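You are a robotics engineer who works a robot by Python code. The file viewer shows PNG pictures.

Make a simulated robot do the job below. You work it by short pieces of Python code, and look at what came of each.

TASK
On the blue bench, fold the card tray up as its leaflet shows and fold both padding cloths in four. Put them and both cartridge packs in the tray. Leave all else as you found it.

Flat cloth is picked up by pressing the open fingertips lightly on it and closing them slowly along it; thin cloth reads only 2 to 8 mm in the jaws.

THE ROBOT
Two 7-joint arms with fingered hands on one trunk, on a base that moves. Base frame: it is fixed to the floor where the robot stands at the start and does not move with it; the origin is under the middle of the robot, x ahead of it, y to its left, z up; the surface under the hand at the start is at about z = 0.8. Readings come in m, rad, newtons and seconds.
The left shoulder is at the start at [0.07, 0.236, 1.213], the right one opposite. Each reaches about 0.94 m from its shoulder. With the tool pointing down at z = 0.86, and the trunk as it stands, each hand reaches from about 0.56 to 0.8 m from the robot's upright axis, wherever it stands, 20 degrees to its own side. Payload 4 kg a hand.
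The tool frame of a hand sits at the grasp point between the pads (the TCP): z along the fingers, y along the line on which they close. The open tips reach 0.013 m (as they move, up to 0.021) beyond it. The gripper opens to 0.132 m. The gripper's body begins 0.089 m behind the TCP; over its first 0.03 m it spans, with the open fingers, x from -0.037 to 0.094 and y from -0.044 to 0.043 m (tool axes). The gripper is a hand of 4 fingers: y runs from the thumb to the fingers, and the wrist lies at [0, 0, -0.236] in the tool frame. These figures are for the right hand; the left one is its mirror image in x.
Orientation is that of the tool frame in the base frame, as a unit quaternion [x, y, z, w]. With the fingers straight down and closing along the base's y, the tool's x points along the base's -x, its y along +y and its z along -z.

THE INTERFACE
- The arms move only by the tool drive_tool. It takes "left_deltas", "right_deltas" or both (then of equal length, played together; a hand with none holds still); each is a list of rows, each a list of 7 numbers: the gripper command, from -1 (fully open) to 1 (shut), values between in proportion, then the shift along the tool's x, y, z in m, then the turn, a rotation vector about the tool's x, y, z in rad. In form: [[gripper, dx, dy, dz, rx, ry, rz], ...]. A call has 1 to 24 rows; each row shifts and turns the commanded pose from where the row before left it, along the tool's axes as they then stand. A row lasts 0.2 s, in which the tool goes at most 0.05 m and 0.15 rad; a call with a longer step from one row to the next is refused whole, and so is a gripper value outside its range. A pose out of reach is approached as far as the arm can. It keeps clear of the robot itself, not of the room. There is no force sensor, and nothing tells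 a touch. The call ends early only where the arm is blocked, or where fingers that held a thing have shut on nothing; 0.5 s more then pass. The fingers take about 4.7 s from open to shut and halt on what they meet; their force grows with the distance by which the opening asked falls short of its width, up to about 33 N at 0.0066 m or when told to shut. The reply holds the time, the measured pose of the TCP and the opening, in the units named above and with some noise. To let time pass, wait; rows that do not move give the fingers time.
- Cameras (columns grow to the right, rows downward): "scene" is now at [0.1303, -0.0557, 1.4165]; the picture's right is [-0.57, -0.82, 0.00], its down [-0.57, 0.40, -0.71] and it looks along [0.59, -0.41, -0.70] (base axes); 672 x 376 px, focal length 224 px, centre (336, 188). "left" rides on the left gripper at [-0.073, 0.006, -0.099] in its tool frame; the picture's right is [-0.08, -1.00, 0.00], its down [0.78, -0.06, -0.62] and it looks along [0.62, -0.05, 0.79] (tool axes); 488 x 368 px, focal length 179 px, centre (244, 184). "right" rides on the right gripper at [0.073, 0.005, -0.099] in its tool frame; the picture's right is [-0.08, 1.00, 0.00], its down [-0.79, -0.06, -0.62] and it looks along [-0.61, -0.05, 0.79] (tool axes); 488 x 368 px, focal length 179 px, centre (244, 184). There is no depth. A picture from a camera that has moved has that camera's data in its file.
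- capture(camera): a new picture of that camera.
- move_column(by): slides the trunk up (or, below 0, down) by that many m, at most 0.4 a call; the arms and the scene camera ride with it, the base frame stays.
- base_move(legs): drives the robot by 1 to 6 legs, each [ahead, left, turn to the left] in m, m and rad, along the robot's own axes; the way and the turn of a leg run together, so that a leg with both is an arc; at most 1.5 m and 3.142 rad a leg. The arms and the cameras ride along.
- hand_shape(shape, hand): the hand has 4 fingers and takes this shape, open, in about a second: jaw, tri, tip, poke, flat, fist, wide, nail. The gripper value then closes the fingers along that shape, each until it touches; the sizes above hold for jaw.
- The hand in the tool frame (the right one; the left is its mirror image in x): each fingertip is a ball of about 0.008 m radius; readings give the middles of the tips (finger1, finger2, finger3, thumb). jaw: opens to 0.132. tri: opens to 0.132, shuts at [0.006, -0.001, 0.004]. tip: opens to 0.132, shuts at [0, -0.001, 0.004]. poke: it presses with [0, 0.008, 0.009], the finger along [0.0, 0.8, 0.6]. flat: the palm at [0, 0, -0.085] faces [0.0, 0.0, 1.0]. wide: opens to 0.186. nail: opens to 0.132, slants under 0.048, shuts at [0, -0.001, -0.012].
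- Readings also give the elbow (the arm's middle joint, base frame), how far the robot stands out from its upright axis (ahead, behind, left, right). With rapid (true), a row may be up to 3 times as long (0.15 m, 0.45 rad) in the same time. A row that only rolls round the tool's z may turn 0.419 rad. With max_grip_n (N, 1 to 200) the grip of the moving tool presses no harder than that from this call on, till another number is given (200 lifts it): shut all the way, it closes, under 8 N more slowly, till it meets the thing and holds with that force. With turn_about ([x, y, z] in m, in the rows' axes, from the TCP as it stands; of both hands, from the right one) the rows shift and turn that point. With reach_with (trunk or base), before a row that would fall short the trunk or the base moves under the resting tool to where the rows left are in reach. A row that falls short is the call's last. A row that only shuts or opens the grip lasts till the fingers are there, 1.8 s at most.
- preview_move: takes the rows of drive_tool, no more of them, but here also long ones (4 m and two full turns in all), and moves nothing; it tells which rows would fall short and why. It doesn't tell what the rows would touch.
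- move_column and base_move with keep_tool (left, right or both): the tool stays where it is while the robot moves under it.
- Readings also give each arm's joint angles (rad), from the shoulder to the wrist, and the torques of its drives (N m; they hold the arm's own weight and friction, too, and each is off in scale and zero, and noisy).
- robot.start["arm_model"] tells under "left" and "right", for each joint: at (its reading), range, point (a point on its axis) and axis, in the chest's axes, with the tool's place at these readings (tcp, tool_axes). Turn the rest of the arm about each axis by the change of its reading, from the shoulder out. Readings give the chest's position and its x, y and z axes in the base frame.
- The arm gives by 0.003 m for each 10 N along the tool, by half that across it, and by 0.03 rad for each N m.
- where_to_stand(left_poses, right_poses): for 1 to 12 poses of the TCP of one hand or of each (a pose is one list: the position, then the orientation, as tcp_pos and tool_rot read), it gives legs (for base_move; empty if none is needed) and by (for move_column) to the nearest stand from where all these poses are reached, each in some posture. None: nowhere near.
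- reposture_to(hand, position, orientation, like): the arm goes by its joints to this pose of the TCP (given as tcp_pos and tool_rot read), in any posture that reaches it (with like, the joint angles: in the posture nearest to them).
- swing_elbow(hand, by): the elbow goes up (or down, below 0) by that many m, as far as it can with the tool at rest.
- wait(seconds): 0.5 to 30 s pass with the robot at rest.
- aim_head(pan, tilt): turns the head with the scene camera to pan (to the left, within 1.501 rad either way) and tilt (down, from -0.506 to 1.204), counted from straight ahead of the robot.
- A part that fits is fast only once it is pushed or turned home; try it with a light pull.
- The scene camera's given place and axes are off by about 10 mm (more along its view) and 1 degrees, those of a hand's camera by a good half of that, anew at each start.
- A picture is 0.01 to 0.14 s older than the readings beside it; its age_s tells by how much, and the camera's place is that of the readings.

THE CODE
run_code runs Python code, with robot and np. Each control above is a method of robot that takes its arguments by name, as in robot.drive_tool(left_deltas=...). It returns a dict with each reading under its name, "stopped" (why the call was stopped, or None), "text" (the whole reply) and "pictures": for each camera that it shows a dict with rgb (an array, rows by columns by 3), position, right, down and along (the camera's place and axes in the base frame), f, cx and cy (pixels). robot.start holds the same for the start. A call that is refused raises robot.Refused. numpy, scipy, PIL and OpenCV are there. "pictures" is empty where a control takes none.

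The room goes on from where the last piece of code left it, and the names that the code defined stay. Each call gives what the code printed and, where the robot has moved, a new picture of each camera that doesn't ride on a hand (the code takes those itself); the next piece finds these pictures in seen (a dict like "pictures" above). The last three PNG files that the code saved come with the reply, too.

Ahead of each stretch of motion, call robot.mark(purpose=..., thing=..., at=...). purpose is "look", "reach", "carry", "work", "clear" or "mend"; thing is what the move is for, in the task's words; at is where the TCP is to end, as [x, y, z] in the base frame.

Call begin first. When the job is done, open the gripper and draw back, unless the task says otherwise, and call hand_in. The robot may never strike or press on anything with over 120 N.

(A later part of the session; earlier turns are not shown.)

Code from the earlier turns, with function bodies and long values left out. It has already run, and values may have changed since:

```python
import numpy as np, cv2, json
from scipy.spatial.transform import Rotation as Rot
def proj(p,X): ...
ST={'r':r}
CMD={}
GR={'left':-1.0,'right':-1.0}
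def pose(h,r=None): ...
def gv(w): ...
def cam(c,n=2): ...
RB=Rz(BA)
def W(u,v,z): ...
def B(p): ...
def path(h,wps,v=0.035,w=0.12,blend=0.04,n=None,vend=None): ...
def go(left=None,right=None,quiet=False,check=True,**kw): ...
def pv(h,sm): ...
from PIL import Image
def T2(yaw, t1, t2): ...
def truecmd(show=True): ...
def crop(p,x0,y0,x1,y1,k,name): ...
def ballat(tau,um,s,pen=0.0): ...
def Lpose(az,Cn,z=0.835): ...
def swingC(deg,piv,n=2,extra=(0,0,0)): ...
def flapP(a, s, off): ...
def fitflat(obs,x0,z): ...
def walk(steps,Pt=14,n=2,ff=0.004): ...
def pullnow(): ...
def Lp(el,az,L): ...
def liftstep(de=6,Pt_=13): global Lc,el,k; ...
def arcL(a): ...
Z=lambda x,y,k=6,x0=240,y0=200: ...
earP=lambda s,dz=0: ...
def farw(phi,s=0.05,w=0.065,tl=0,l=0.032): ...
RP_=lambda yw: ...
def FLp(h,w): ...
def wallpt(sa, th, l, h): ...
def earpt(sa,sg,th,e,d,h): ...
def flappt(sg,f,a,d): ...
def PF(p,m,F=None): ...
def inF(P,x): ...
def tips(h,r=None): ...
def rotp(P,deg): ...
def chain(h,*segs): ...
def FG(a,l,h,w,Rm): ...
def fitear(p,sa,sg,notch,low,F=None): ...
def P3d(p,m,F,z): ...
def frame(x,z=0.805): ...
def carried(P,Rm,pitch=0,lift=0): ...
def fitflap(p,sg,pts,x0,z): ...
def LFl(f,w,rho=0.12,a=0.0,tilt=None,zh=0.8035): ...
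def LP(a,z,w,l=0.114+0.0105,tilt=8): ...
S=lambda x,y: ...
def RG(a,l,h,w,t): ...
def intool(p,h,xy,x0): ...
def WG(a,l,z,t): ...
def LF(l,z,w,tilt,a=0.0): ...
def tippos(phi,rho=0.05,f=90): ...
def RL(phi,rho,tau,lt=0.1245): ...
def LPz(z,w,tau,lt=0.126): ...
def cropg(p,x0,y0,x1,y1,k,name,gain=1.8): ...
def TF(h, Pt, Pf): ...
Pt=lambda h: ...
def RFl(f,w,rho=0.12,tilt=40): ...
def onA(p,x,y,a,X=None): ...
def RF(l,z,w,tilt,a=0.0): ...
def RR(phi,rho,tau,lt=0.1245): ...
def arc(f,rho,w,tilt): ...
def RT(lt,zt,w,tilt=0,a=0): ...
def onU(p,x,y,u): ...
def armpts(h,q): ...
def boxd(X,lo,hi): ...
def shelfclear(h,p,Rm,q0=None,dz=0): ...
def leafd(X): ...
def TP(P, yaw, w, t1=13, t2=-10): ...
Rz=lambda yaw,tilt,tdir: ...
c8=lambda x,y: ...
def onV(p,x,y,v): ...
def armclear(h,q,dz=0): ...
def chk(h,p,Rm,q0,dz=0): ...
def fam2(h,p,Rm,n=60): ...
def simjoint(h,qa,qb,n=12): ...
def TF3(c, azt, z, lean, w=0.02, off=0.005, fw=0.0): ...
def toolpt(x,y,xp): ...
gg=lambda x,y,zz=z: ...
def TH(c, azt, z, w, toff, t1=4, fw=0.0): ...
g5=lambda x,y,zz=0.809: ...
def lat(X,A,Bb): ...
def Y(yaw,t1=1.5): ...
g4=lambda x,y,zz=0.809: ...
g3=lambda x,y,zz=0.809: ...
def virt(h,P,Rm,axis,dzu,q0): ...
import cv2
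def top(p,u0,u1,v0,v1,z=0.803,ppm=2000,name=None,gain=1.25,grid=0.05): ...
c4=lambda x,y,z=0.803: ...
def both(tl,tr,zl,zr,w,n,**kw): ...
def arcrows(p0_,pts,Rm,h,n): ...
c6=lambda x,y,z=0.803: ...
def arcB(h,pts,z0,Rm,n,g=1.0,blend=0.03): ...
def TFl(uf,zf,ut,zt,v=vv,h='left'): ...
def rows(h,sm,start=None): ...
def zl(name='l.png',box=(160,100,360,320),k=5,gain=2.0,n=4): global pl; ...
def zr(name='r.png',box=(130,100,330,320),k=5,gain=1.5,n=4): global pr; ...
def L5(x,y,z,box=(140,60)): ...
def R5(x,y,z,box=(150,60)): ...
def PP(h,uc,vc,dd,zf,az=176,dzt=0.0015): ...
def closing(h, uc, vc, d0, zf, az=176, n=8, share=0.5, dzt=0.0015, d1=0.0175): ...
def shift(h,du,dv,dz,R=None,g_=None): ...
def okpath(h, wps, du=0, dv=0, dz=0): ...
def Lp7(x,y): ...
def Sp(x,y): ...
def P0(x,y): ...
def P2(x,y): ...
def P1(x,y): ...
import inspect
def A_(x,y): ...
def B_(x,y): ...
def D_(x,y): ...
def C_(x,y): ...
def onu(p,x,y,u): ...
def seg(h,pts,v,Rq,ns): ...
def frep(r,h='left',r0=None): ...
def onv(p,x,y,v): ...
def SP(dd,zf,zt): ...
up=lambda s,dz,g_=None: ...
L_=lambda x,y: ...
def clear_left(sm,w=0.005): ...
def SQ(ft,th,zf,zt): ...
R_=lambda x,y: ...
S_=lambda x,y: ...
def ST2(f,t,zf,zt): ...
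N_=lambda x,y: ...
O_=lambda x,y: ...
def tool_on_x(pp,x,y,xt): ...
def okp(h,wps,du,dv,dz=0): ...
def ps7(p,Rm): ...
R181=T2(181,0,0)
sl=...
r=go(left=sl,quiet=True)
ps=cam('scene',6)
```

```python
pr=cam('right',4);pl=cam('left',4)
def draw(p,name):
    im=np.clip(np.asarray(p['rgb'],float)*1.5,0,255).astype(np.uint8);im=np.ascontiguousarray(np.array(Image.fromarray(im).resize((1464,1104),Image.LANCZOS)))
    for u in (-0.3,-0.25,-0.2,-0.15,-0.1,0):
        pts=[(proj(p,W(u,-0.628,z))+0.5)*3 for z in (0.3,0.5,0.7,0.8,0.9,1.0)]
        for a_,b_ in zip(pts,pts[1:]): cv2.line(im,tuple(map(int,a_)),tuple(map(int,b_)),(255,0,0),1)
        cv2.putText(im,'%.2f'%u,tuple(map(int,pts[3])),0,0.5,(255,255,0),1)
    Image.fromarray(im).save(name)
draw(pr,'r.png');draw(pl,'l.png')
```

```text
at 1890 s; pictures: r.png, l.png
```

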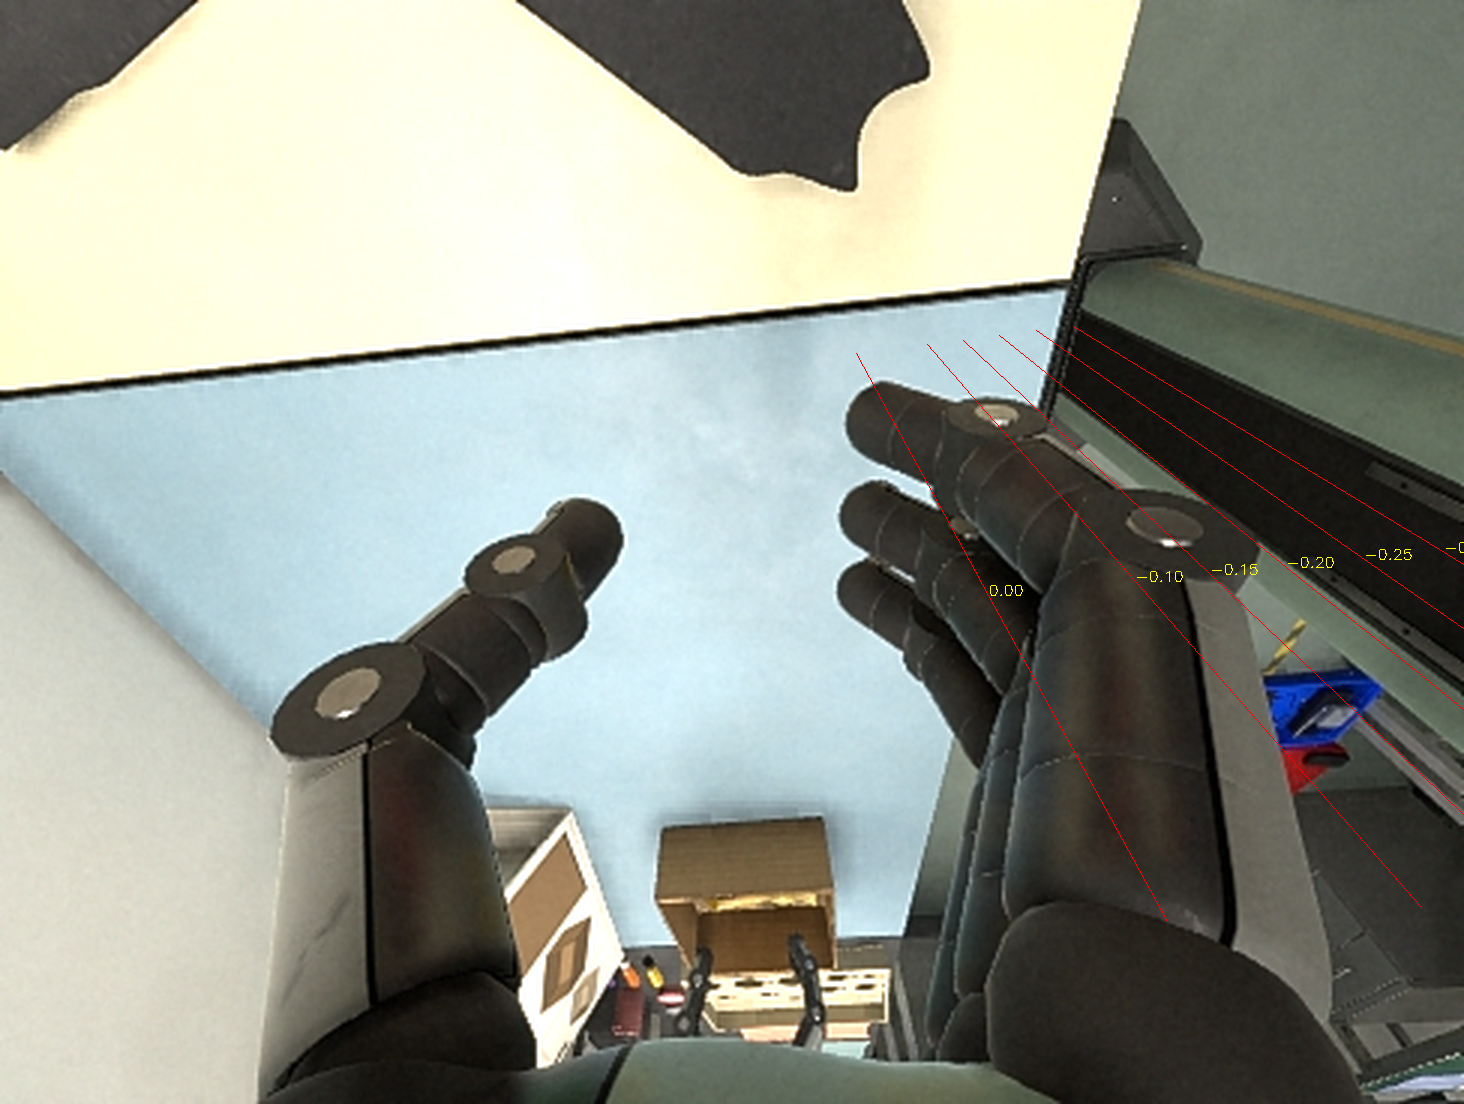

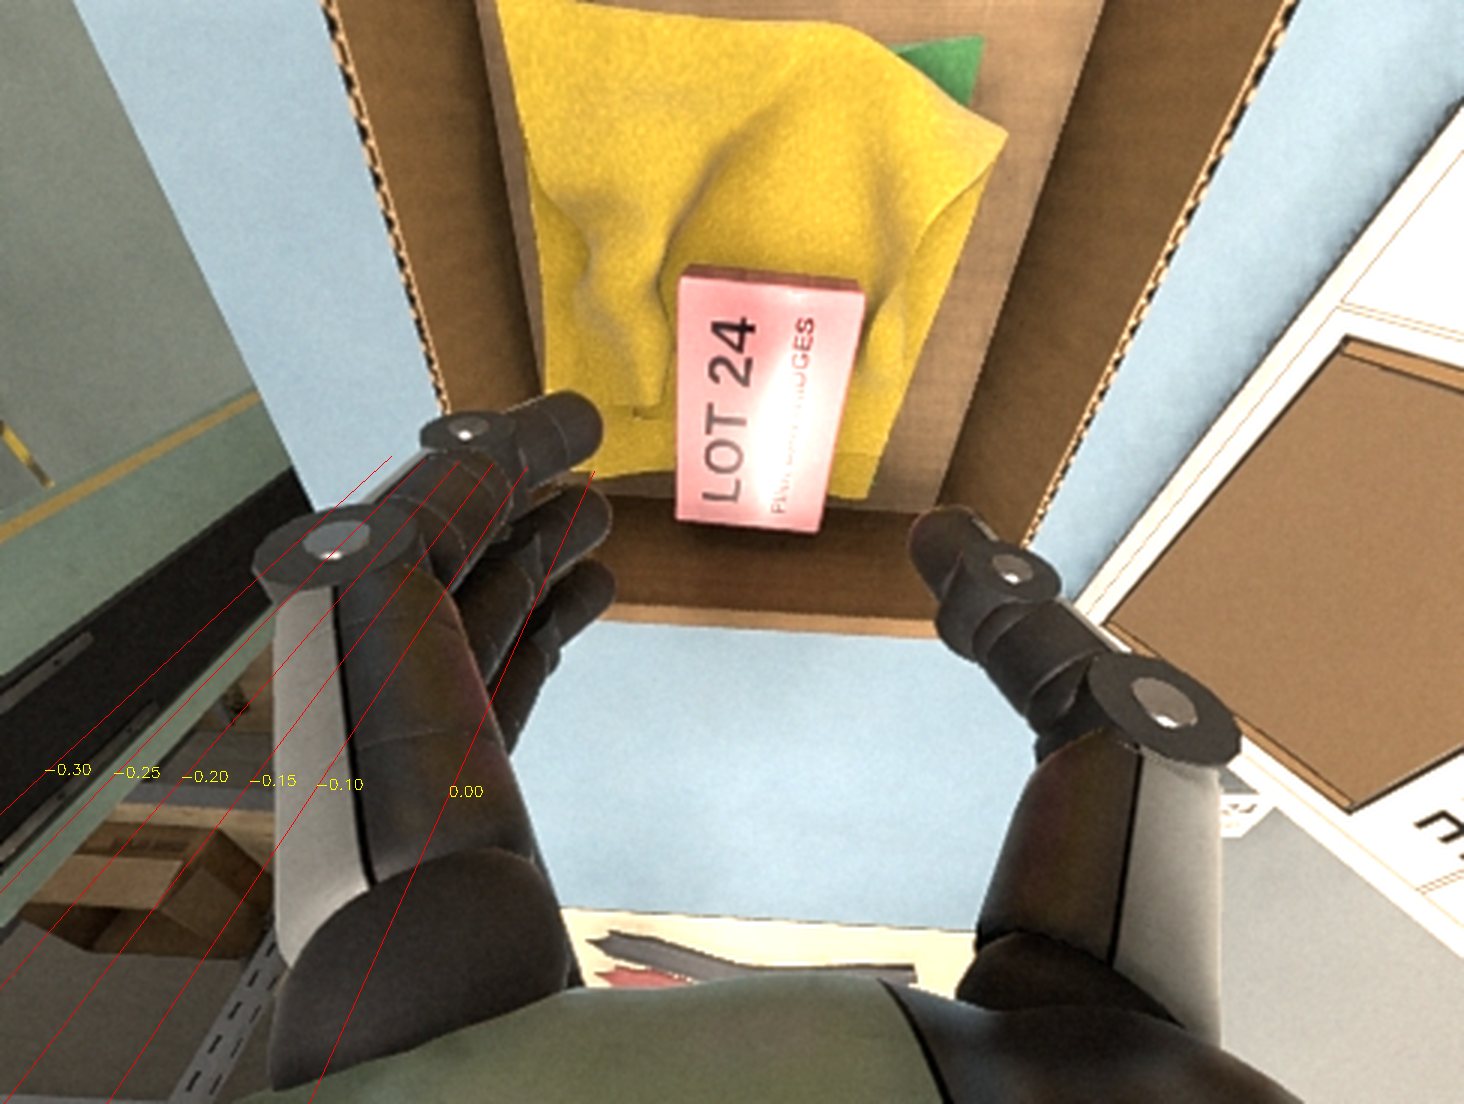

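```python
Rw=T2(277,0,-6)
du,dv=0.155,0.135
robot.mark(purpose='reach',thing='white cartridge pack',at=W(0.52,-0.545,0.82).tolist())
sl=path('left',[(W(0.24,-0.42,0.925),T2(215,0,-2),gv(0.08)),(W(0.495-du,-0.548-dv,0.895),Rw,gv(0.082))],v=0.03,w=0.11,blend=0.05)
a=pv('left',sl);print(len(sl),a[:250]);assert a.startswith('every')
r=go(left=sl,quiet=True)
b0=np.array(r['robot x, y, heading'])
r=robot.base_move(legs=[[du,dv,0.0]]);ST['r']=r;print(r['stopped'],r['robot x, y, heading'],np.round(B(np.r_[r['robot x, y, heading'][:2],0]),3))
for h in ('left','right'): CMD[h]=pose(h)
truecmd()
ps=cam('scene',4);Image.fromarray(np.asarray(ps['rgb']).astype(np.uint8)).resize((1344,752),Image.LANCZOS).save('s.png')
zl('l.png',box=(120,40,400,300),k=4,gain=1.1,n=6)
top(pl,0.45,0.61,-0.62,-0.47,z=0.824,ppm=6000,name='r.png',gain=1.0,grid=0.025);
```

```text
18 every row is in reach
None [0.0482, -0.2591, -0.154] [-0.104 -0.49   0.   ]
left true cmd [ 0.4976 -0.5461  0.8956] my cmd [ 0.4998 -0.5429  0.8944] meas [ 0.4998 -0.5429  0.8944]
right true cmd [ 0.3153 -0.7019  0.9799] my cmd [ 0.3176 -0.6998  0.9793] meas [ 0.3176 -0.6998  0.9793]
at 1896 s; pictures: scene, s.png, l.png, r.png
```

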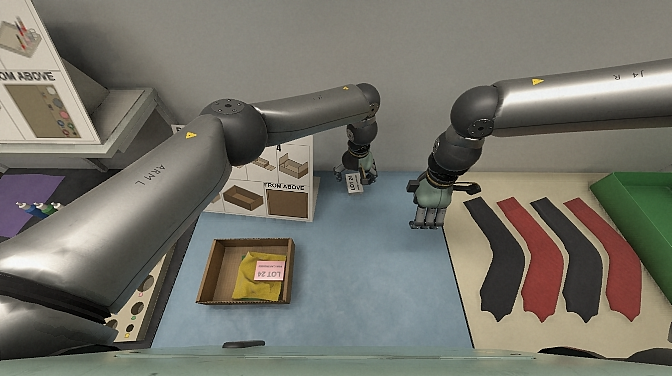

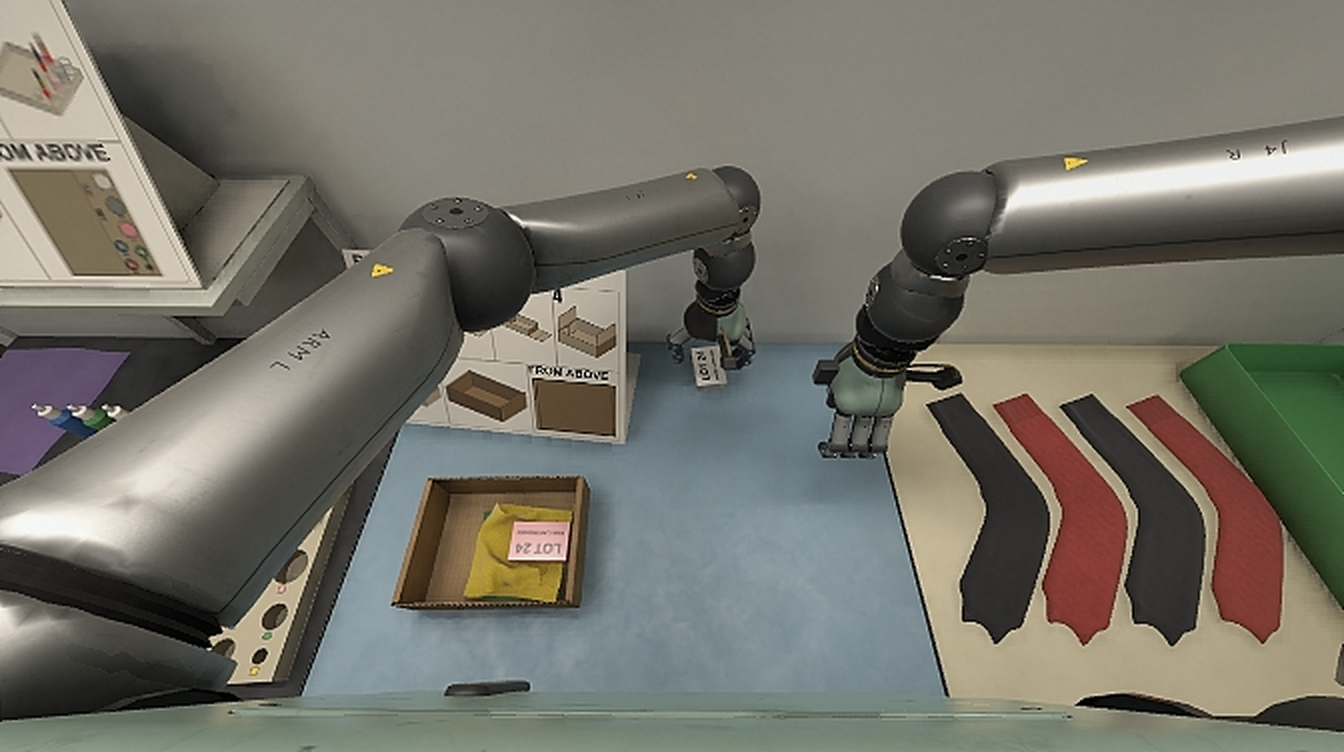

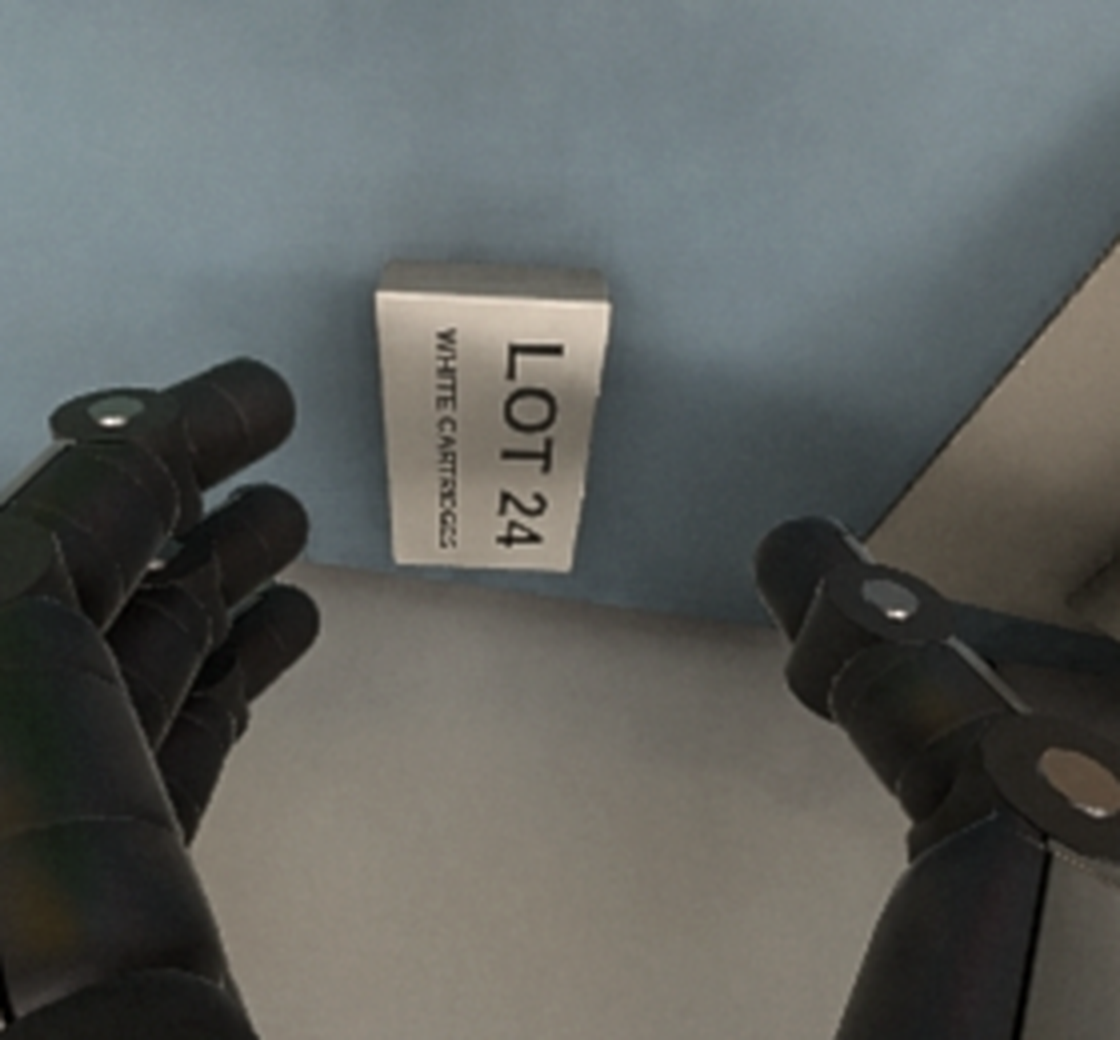

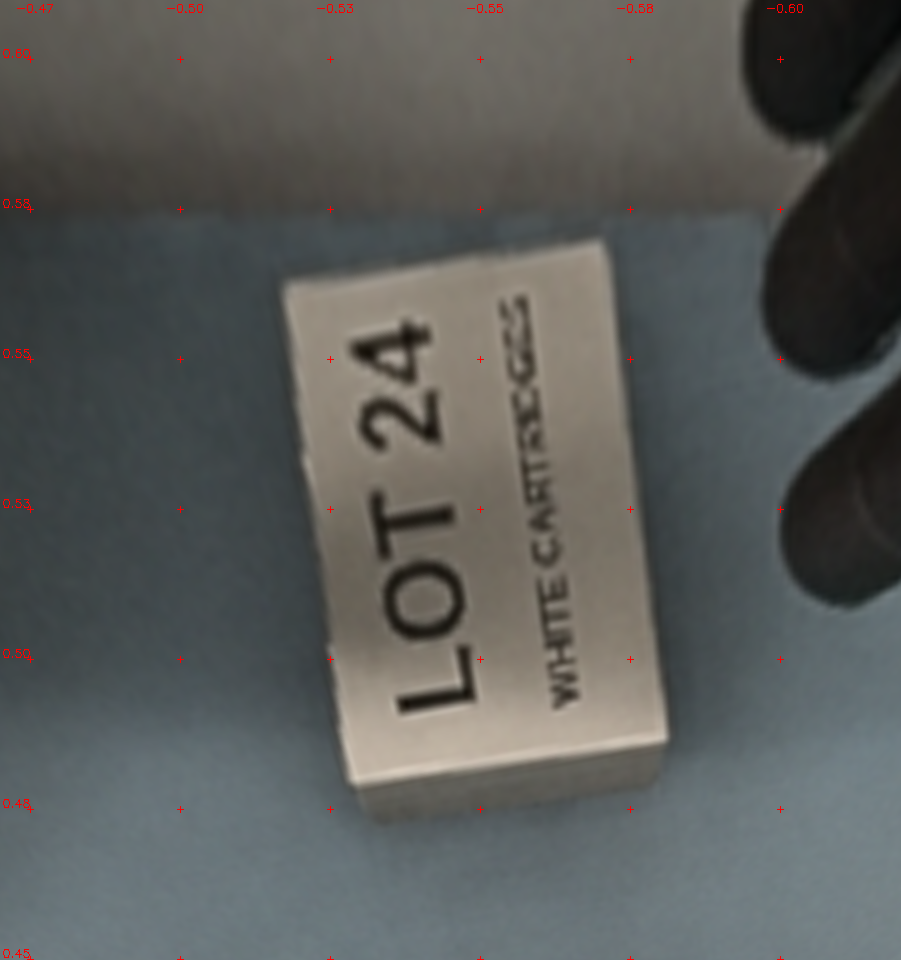

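```python
o=truecmd(False)
for h in ('left','right'): CMD[h]=(o[h],CMD[h][1])
Rw=T2(277.5,0,-6)
sl=path('left',[(W(0.519,-0.5495,0.858),Rw,gv(0.076)),(W(0.5215,-0.549,0.8215),Rw,gv(0.064))],v=0.015,blend=0.02)
a=pv('left',sl);print(len(sl),a[:250]);assert a.startswith('every')
r=go(left=sl,quiet=True);rl1=r;frep(r)
print(np.round([B(t) for t in tips('left')],4))
zl('l.png',box=(120,40,400,300),k=4,gain=1.3,n=4)
```

```text
8 every row is in reach
left F [0. 0. 0.] err [ 0.4 -0.1  0.5] tips z [0.8147, 0.8169, 0.8194, 0.8184] loc dz [0. 0. 0. 0.] w 0.0637
[[ 0.5051 -0.5922  0.8147]
 [ 0.5276 -0.5884  0.8169]
 [ 0.5503 -0.5853  0.8194]
 [ 0.5173 -0.5073  0.8184]]
at 1899 s; pictures: scene, l.png
```

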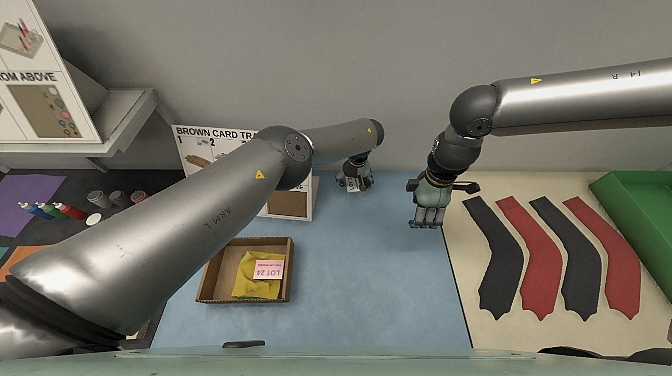

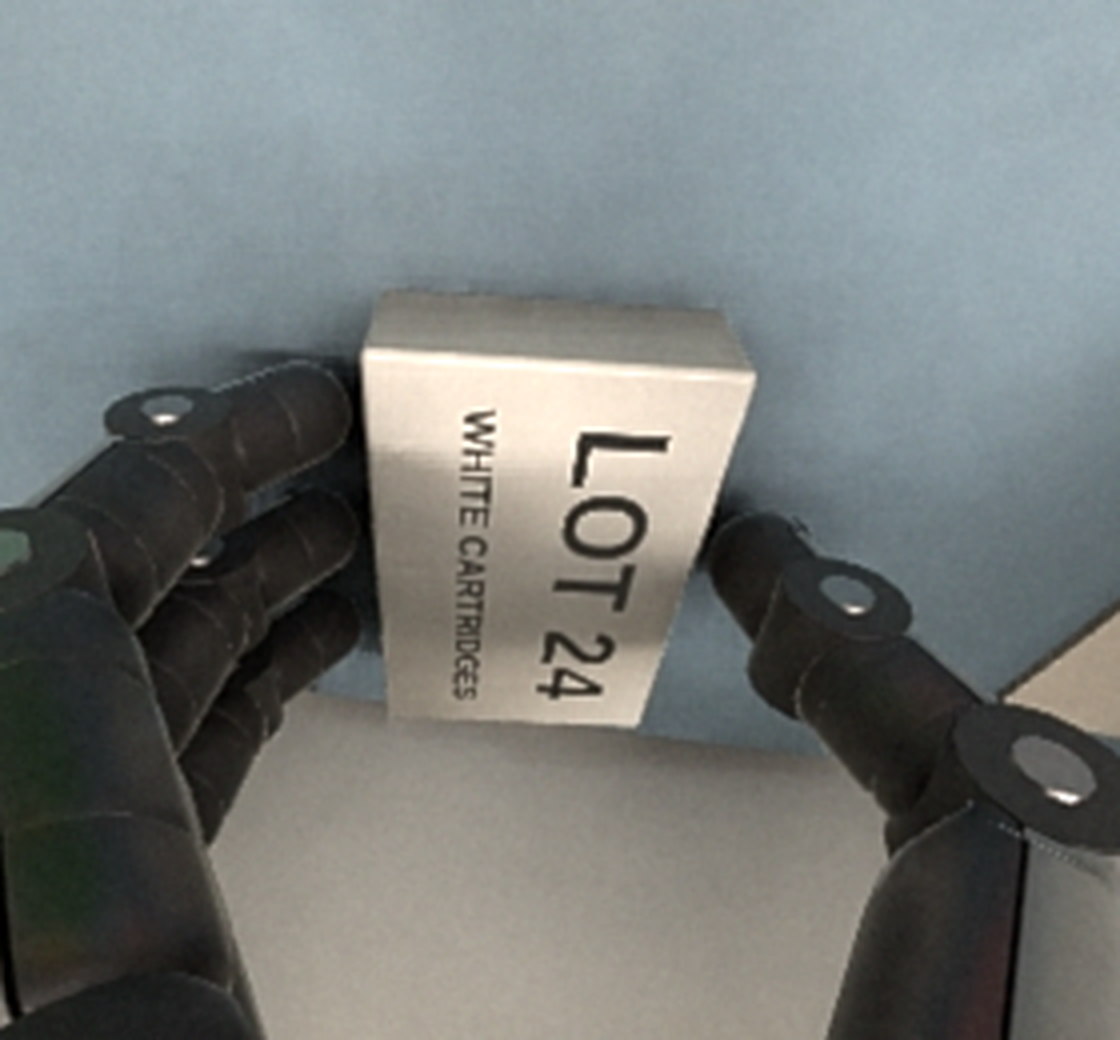

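```python
r=go(left=[(W(0.5215,-0.549,0.8203),Rw,gv(0.059)),(W(0.5215,-0.549,0.8203),Rw,1.0)],quiet=True,max_grip_n=6);frep(r)
print(np.round(r['left_fingertips'],4).tolist(),np.round(B(np.array(r['left_elbow'])),3))
assert 0.048<r['left_gripper_width']<0.057
Rz_=lambda d:Rot.from_euler('z',d,degrees=True).as_matrix()@Rw
Rq=Rz_(181-277.5)
robot.mark(purpose='carry',thing='white cartridge pack',at=W(0.2,-0.198,0.833).tolist())
sl=path('left',[(W(0.513,-0.549,0.865),Rw,1.0),(W(0.40,-0.53,0.915),Rz_(-22),1.0),(W(0.27,-0.40,0.925),Rz_(-60),1.0),(W(0.21,-0.24,0.922),Rz_(-93),1.0),(W(0.2017,-0.197,0.905),Rq,1.0)],v=0.028,w=0.12,blend=0.05,n=24)
a=pv('left',sl);print(len(sl),a[:250]);assert a.startswith('every')
print(max(np.linalg.norm(b[0]-a_[0]) for a_,b in zip(sl,sl[1:])),max((Rot.from_matrix(b[1])*Rot.from_matrix(a_[1]).inv()).magnitude() for a_,b in zip(sl,sl[1:])))
r=go(left=sl,quiet=True);rl1=r;print(r['left_gripper_width'],np.round(B(np.array(r['left_elbow'])),3))
zl('l.png',box=(100,0,420,300),k=4,gain=1.2,n=6)
top(pl,0.09,0.31,-0.36,-0.09,z=0.873,ppm=4500,name='r.png',gain=1.2,grid=0.025);
ps=cam('scene',6);crop(ps,175,200,325,320,7,'s.png')
```

```text
left F [-0.2  0.4  0.6] err [1.  0.3 0. ] tips z [0.8126, 0.8154, 0.8173, 0.817] loc dz [ 0.4 -0.2  0.4 -0.4] w 0.0517
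[[-0.023, 0.0339, 0.0052], [0.0, 0.0337, 0.0048], [0.0233, 0.0339, 0.0053], [-0.0006, -0.0354, 0.0034]] [ 0.264 -0.402  1.253]
24 every row is in reach
0.02538911169667605 0.09145524580522682
0.051 [0.096 0.072 1.333]
at 1907 s; pictures: scene, l.png, r.png, s.png
```

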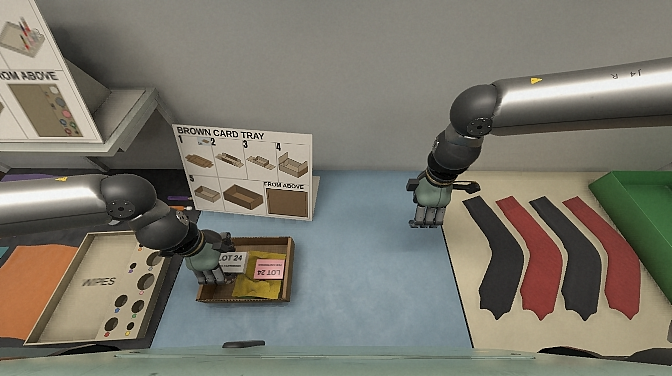

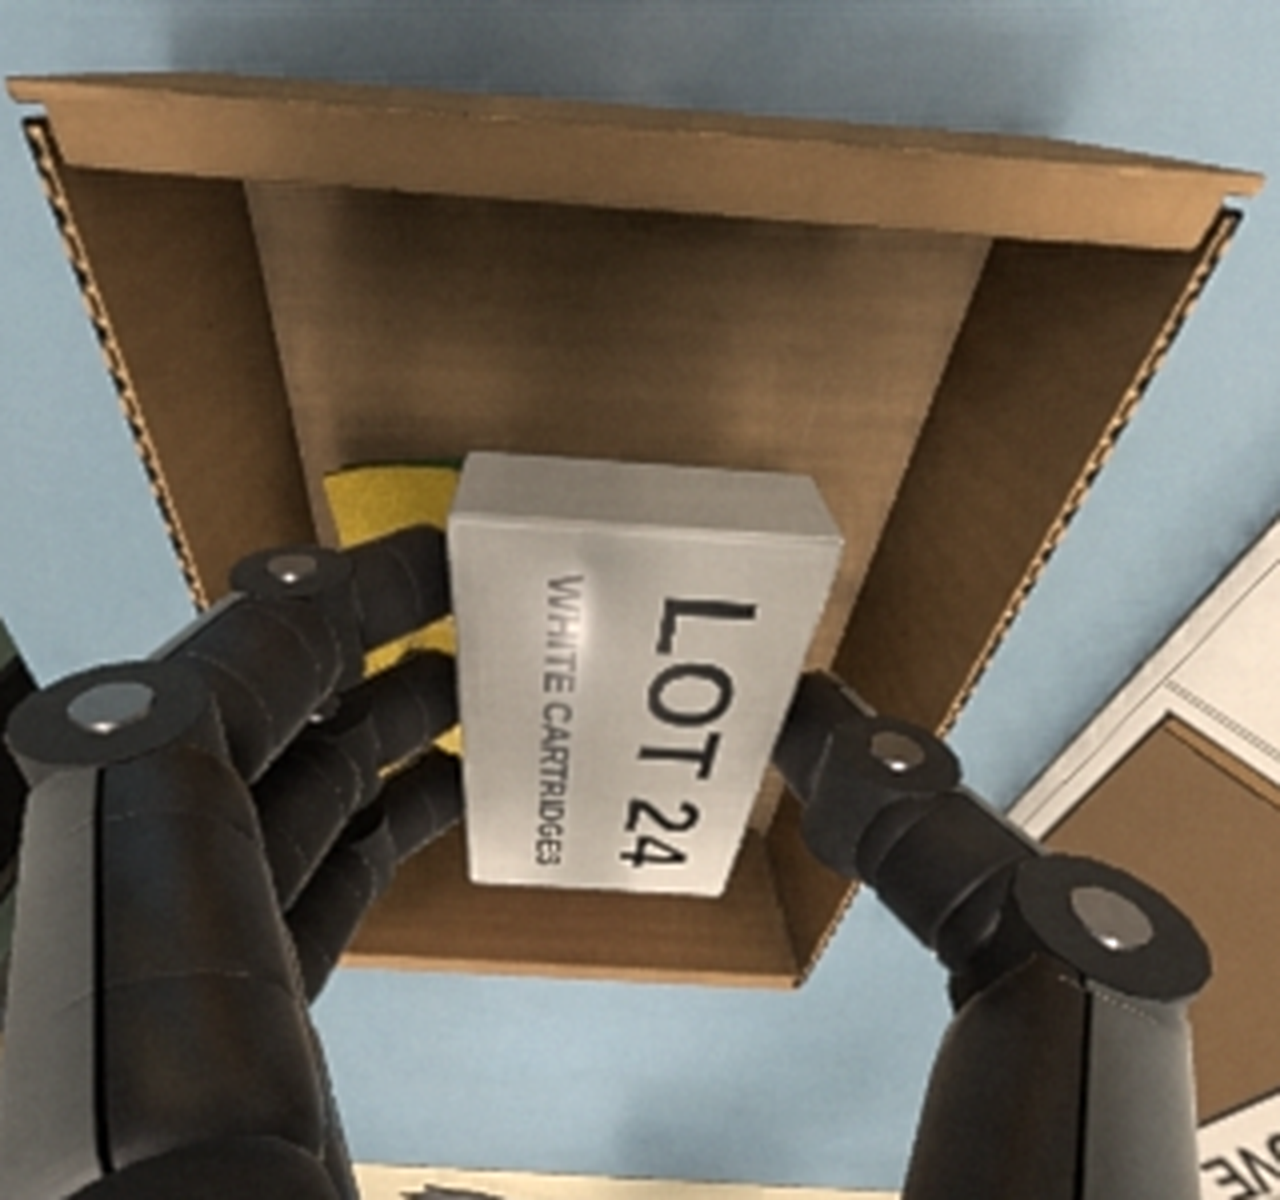

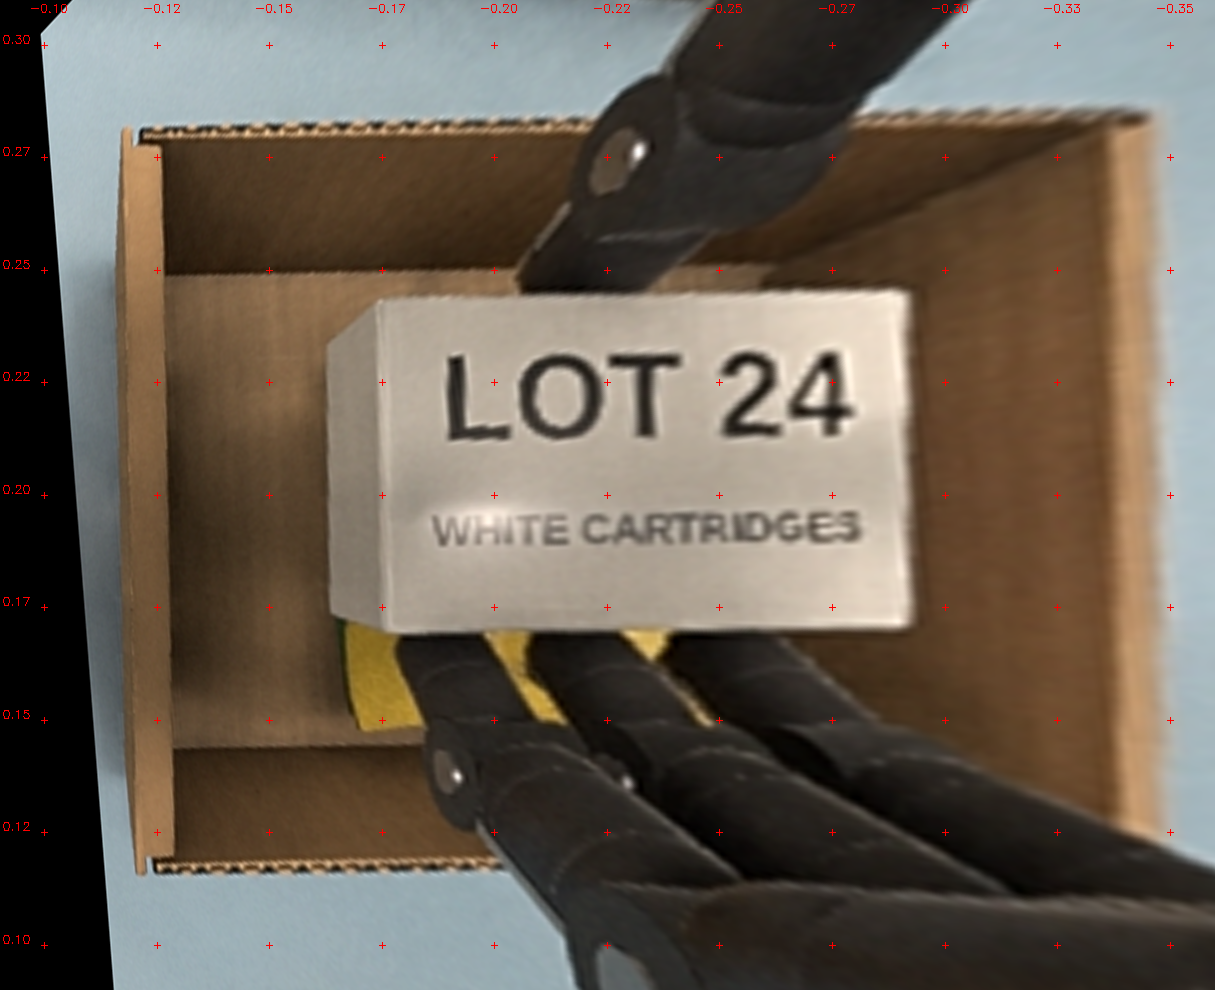

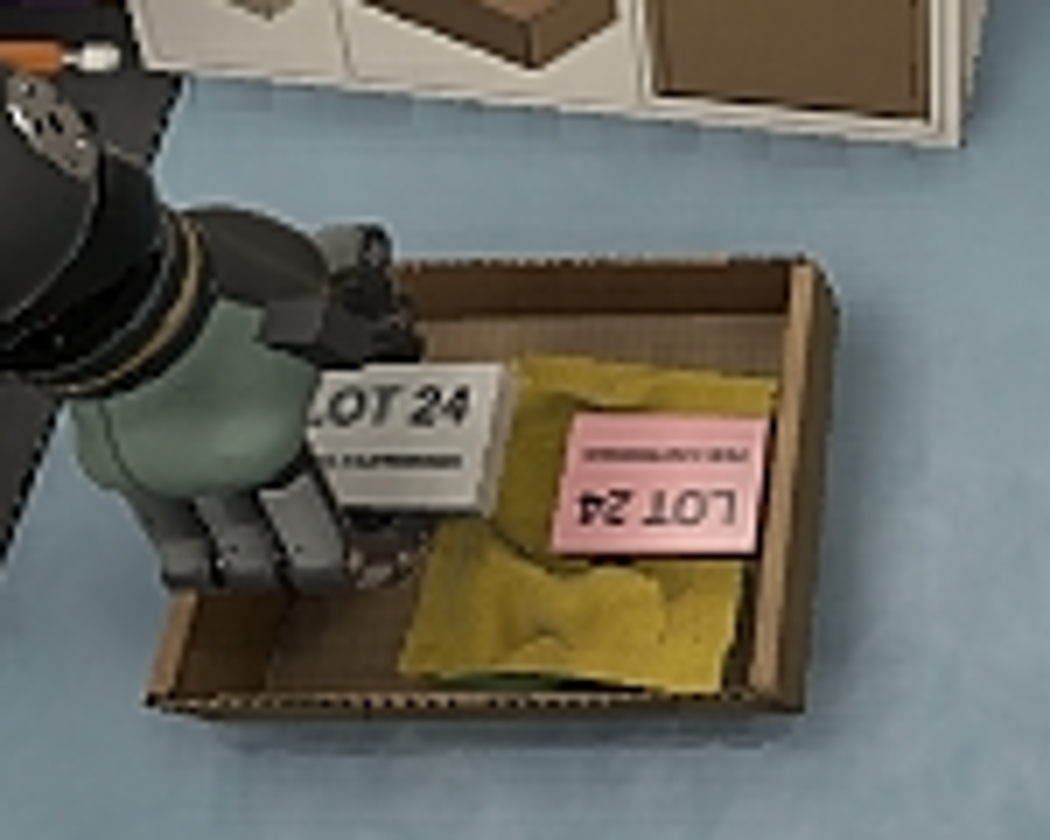

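```python
ps=cam('scene','s_a')
pl=cam('left','l_a')
print(CMD['left'][0], B(CMD['left'][0]), GR)
crop(ps,175,170,355,330,5,'s_crop')
```

```text
Traceback (most recent call last):
  File "code665", line 1, in <module>
    ps=cam('scene','s_a')
  File "code14", line 11, in cam
    def cam(c,n=2): return corr(avg(c,n),CAL[c])
                                ~~~^^^^^
  File "code4", line 3, in avg
    ps=[robot.capture(camera=c)['pictures'][c] for i in range(n)]
                                                        ~~~~~^^^
TypeError: 'str' object cannot be interpreted as an integer
at 1907 s; pictures: none, as the robot has not moved
```

```python
ps=cam('scene',3)
print(CMD['left'][0], B(CMD['left'][0]), GR)
crop(ps,175,170,355,330,5,'s_crop')
import inspect
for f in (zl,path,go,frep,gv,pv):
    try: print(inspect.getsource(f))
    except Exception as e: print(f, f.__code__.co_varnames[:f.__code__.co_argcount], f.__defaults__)
```

```text
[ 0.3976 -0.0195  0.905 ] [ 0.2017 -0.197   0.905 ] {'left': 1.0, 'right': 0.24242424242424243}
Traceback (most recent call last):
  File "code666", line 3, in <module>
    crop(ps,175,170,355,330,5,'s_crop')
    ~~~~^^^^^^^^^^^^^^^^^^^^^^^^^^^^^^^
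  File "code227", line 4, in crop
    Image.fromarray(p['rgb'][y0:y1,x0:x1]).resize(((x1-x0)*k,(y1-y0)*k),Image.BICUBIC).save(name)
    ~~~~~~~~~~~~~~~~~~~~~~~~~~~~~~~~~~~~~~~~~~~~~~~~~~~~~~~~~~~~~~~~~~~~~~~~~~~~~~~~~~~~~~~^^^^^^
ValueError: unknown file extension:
at 1907 s; pictures: none, as the robot has not moved
```

```python
crop(ps,175,170,355,330,5,'s_crop.png')
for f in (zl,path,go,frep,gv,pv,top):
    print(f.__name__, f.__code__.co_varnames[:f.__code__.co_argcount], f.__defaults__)
pl=cam('left',3)
crop(pl,0,0,488,368,2,'l_a.png')
print(Rq if isinstance(Rq,np.ndarray) else Rq.as_matrix())
```

```text
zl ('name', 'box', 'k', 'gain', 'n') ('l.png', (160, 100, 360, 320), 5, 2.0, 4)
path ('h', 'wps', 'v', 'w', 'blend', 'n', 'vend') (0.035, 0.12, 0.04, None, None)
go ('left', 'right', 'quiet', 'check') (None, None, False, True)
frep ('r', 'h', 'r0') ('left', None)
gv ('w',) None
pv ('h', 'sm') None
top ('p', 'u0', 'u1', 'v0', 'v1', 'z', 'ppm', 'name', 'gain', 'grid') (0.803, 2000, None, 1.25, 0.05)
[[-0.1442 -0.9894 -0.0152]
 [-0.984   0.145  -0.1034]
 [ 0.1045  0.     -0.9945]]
at 1907 s; pictures: s_crop.png, l_a.png
```

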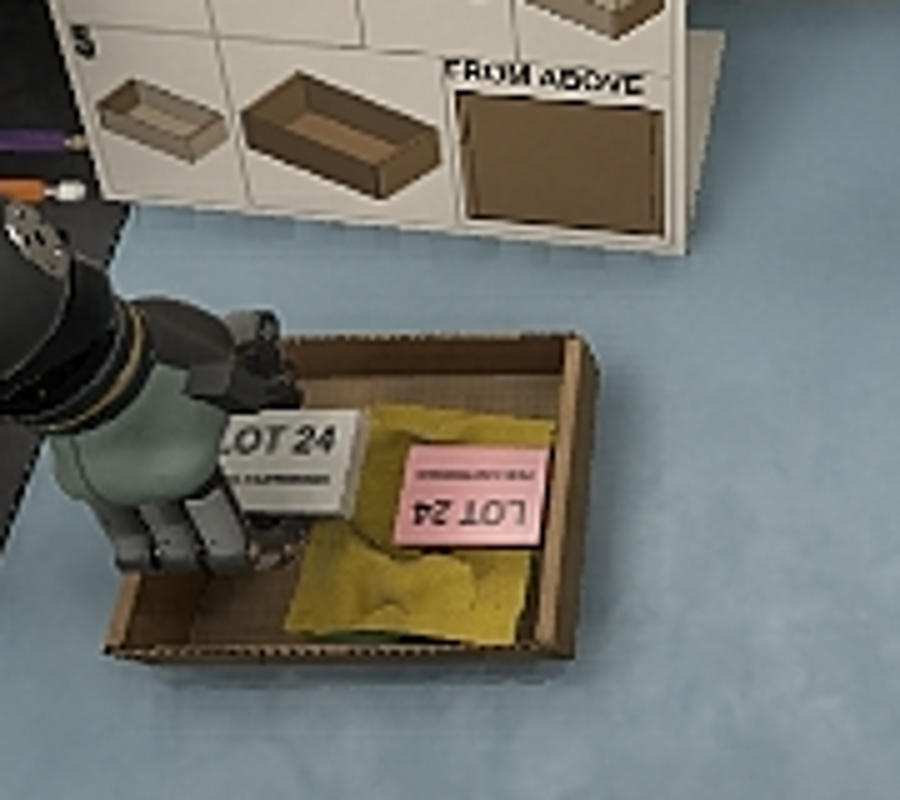

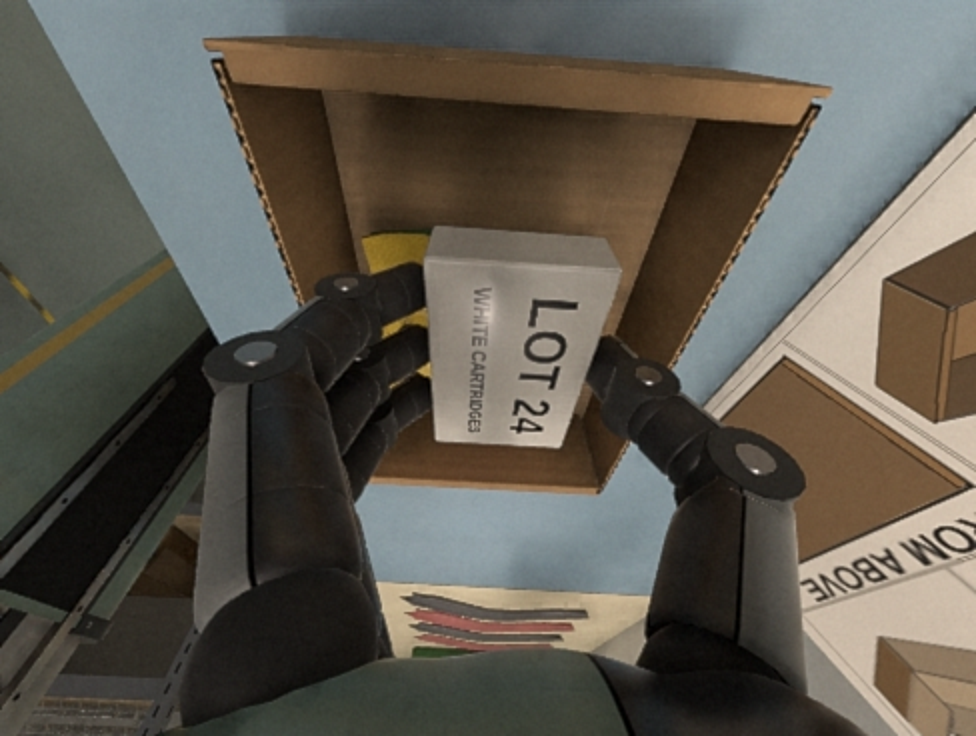

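```python
robot.mark(purpose='carry',thing='white cartridge pack',at=list(map(float,W(0.200,-0.195,0.8322))))
g=GR['left']
sm=path('left',[(W(0.200,-0.195,0.890),Rq,g),(W(0.200,-0.195,0.850),Rq,g)],v=0.012,blend=0.004)
print(len(sm),pv('left',sm))
r=go(left=sm,quiet=True)
print(frep(r))
pl=cam('left',3); crop(pl,0,0,488,368,2,'l_a.png')
ps=cam('scene',3); crop(ps,175,170,355,330,5,'s_crop.png')
```

```text
7 every row is in reach
left F [ 0.6 -1.3 -4.4] err [ 0.4 -0.4  0.4] tips z [0.8427, 0.8455, 0.8482, 0.847] loc dz [0. 0. 0. 0.] w 0.051
None
at 1909 s; pictures: scene, l_a.png, s_crop.png
```

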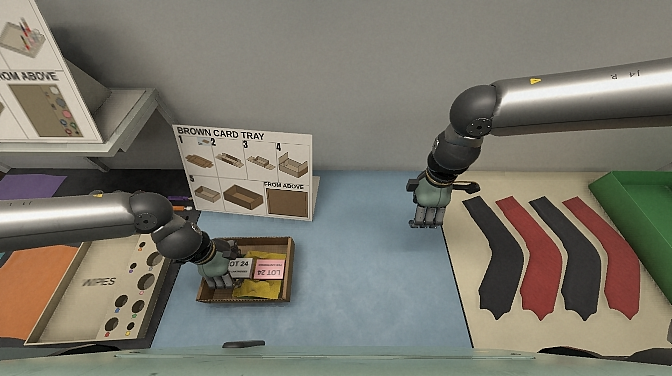

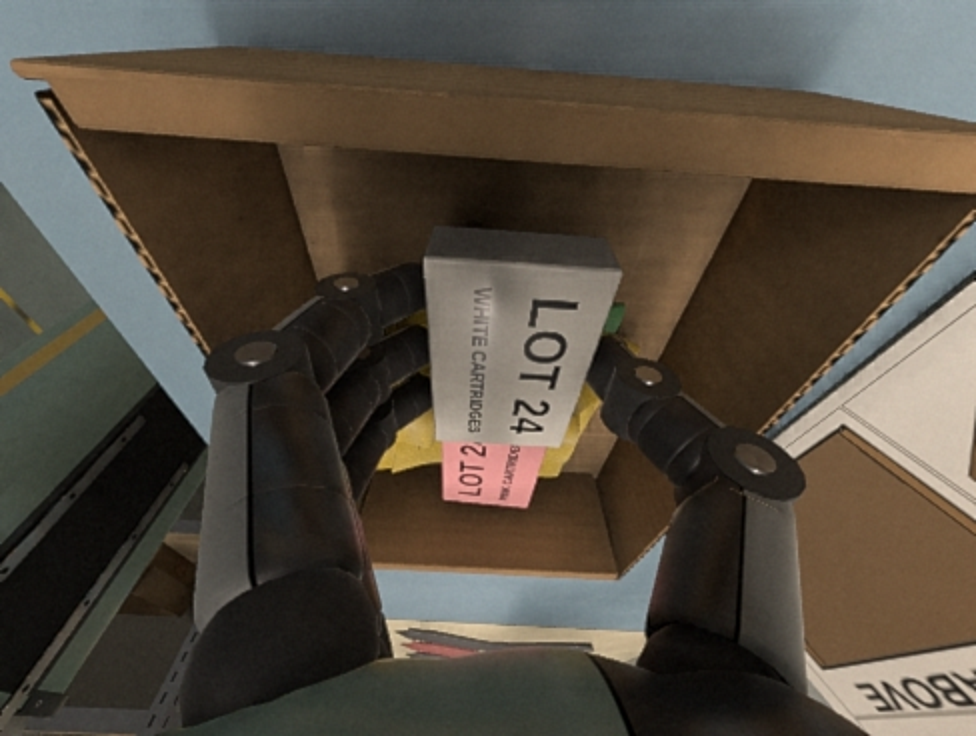

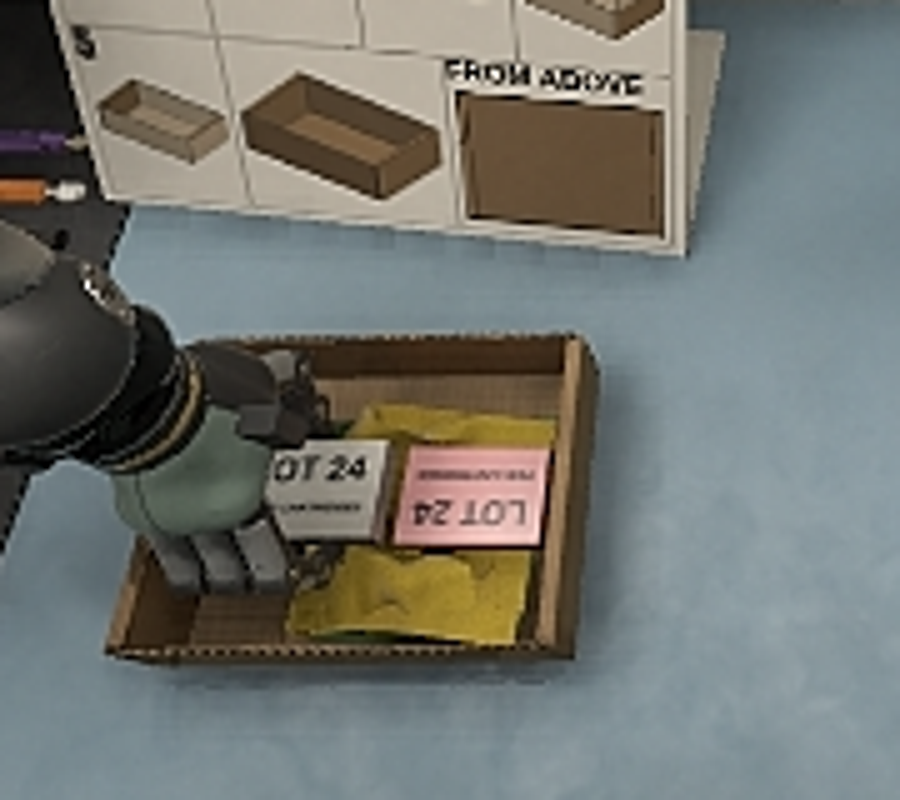

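```python
sm=path('left',[(W(0.200,-0.195,0.8318),Rq,g)],v=0.005)
print(len(sm))
r=go(left=sm,quiet=True)
frep(r)
pl=cam('left',3); crop(pl,0,0,488,368,2,'l_a.png')
ps=cam('scene',3); crop(ps,175,170,355,330,5,'s_crop.png')
```

```text
6
left F [ 0.9 -1.8 -4.8] err [-0.1 -0.1  0.6] tips z [0.8246, 0.8274, 0.8301, 0.8291] loc dz [0. 0. 0. 0.] w 0.051
at 1910 s; pictures: scene, l_a.png, s_crop.png
```

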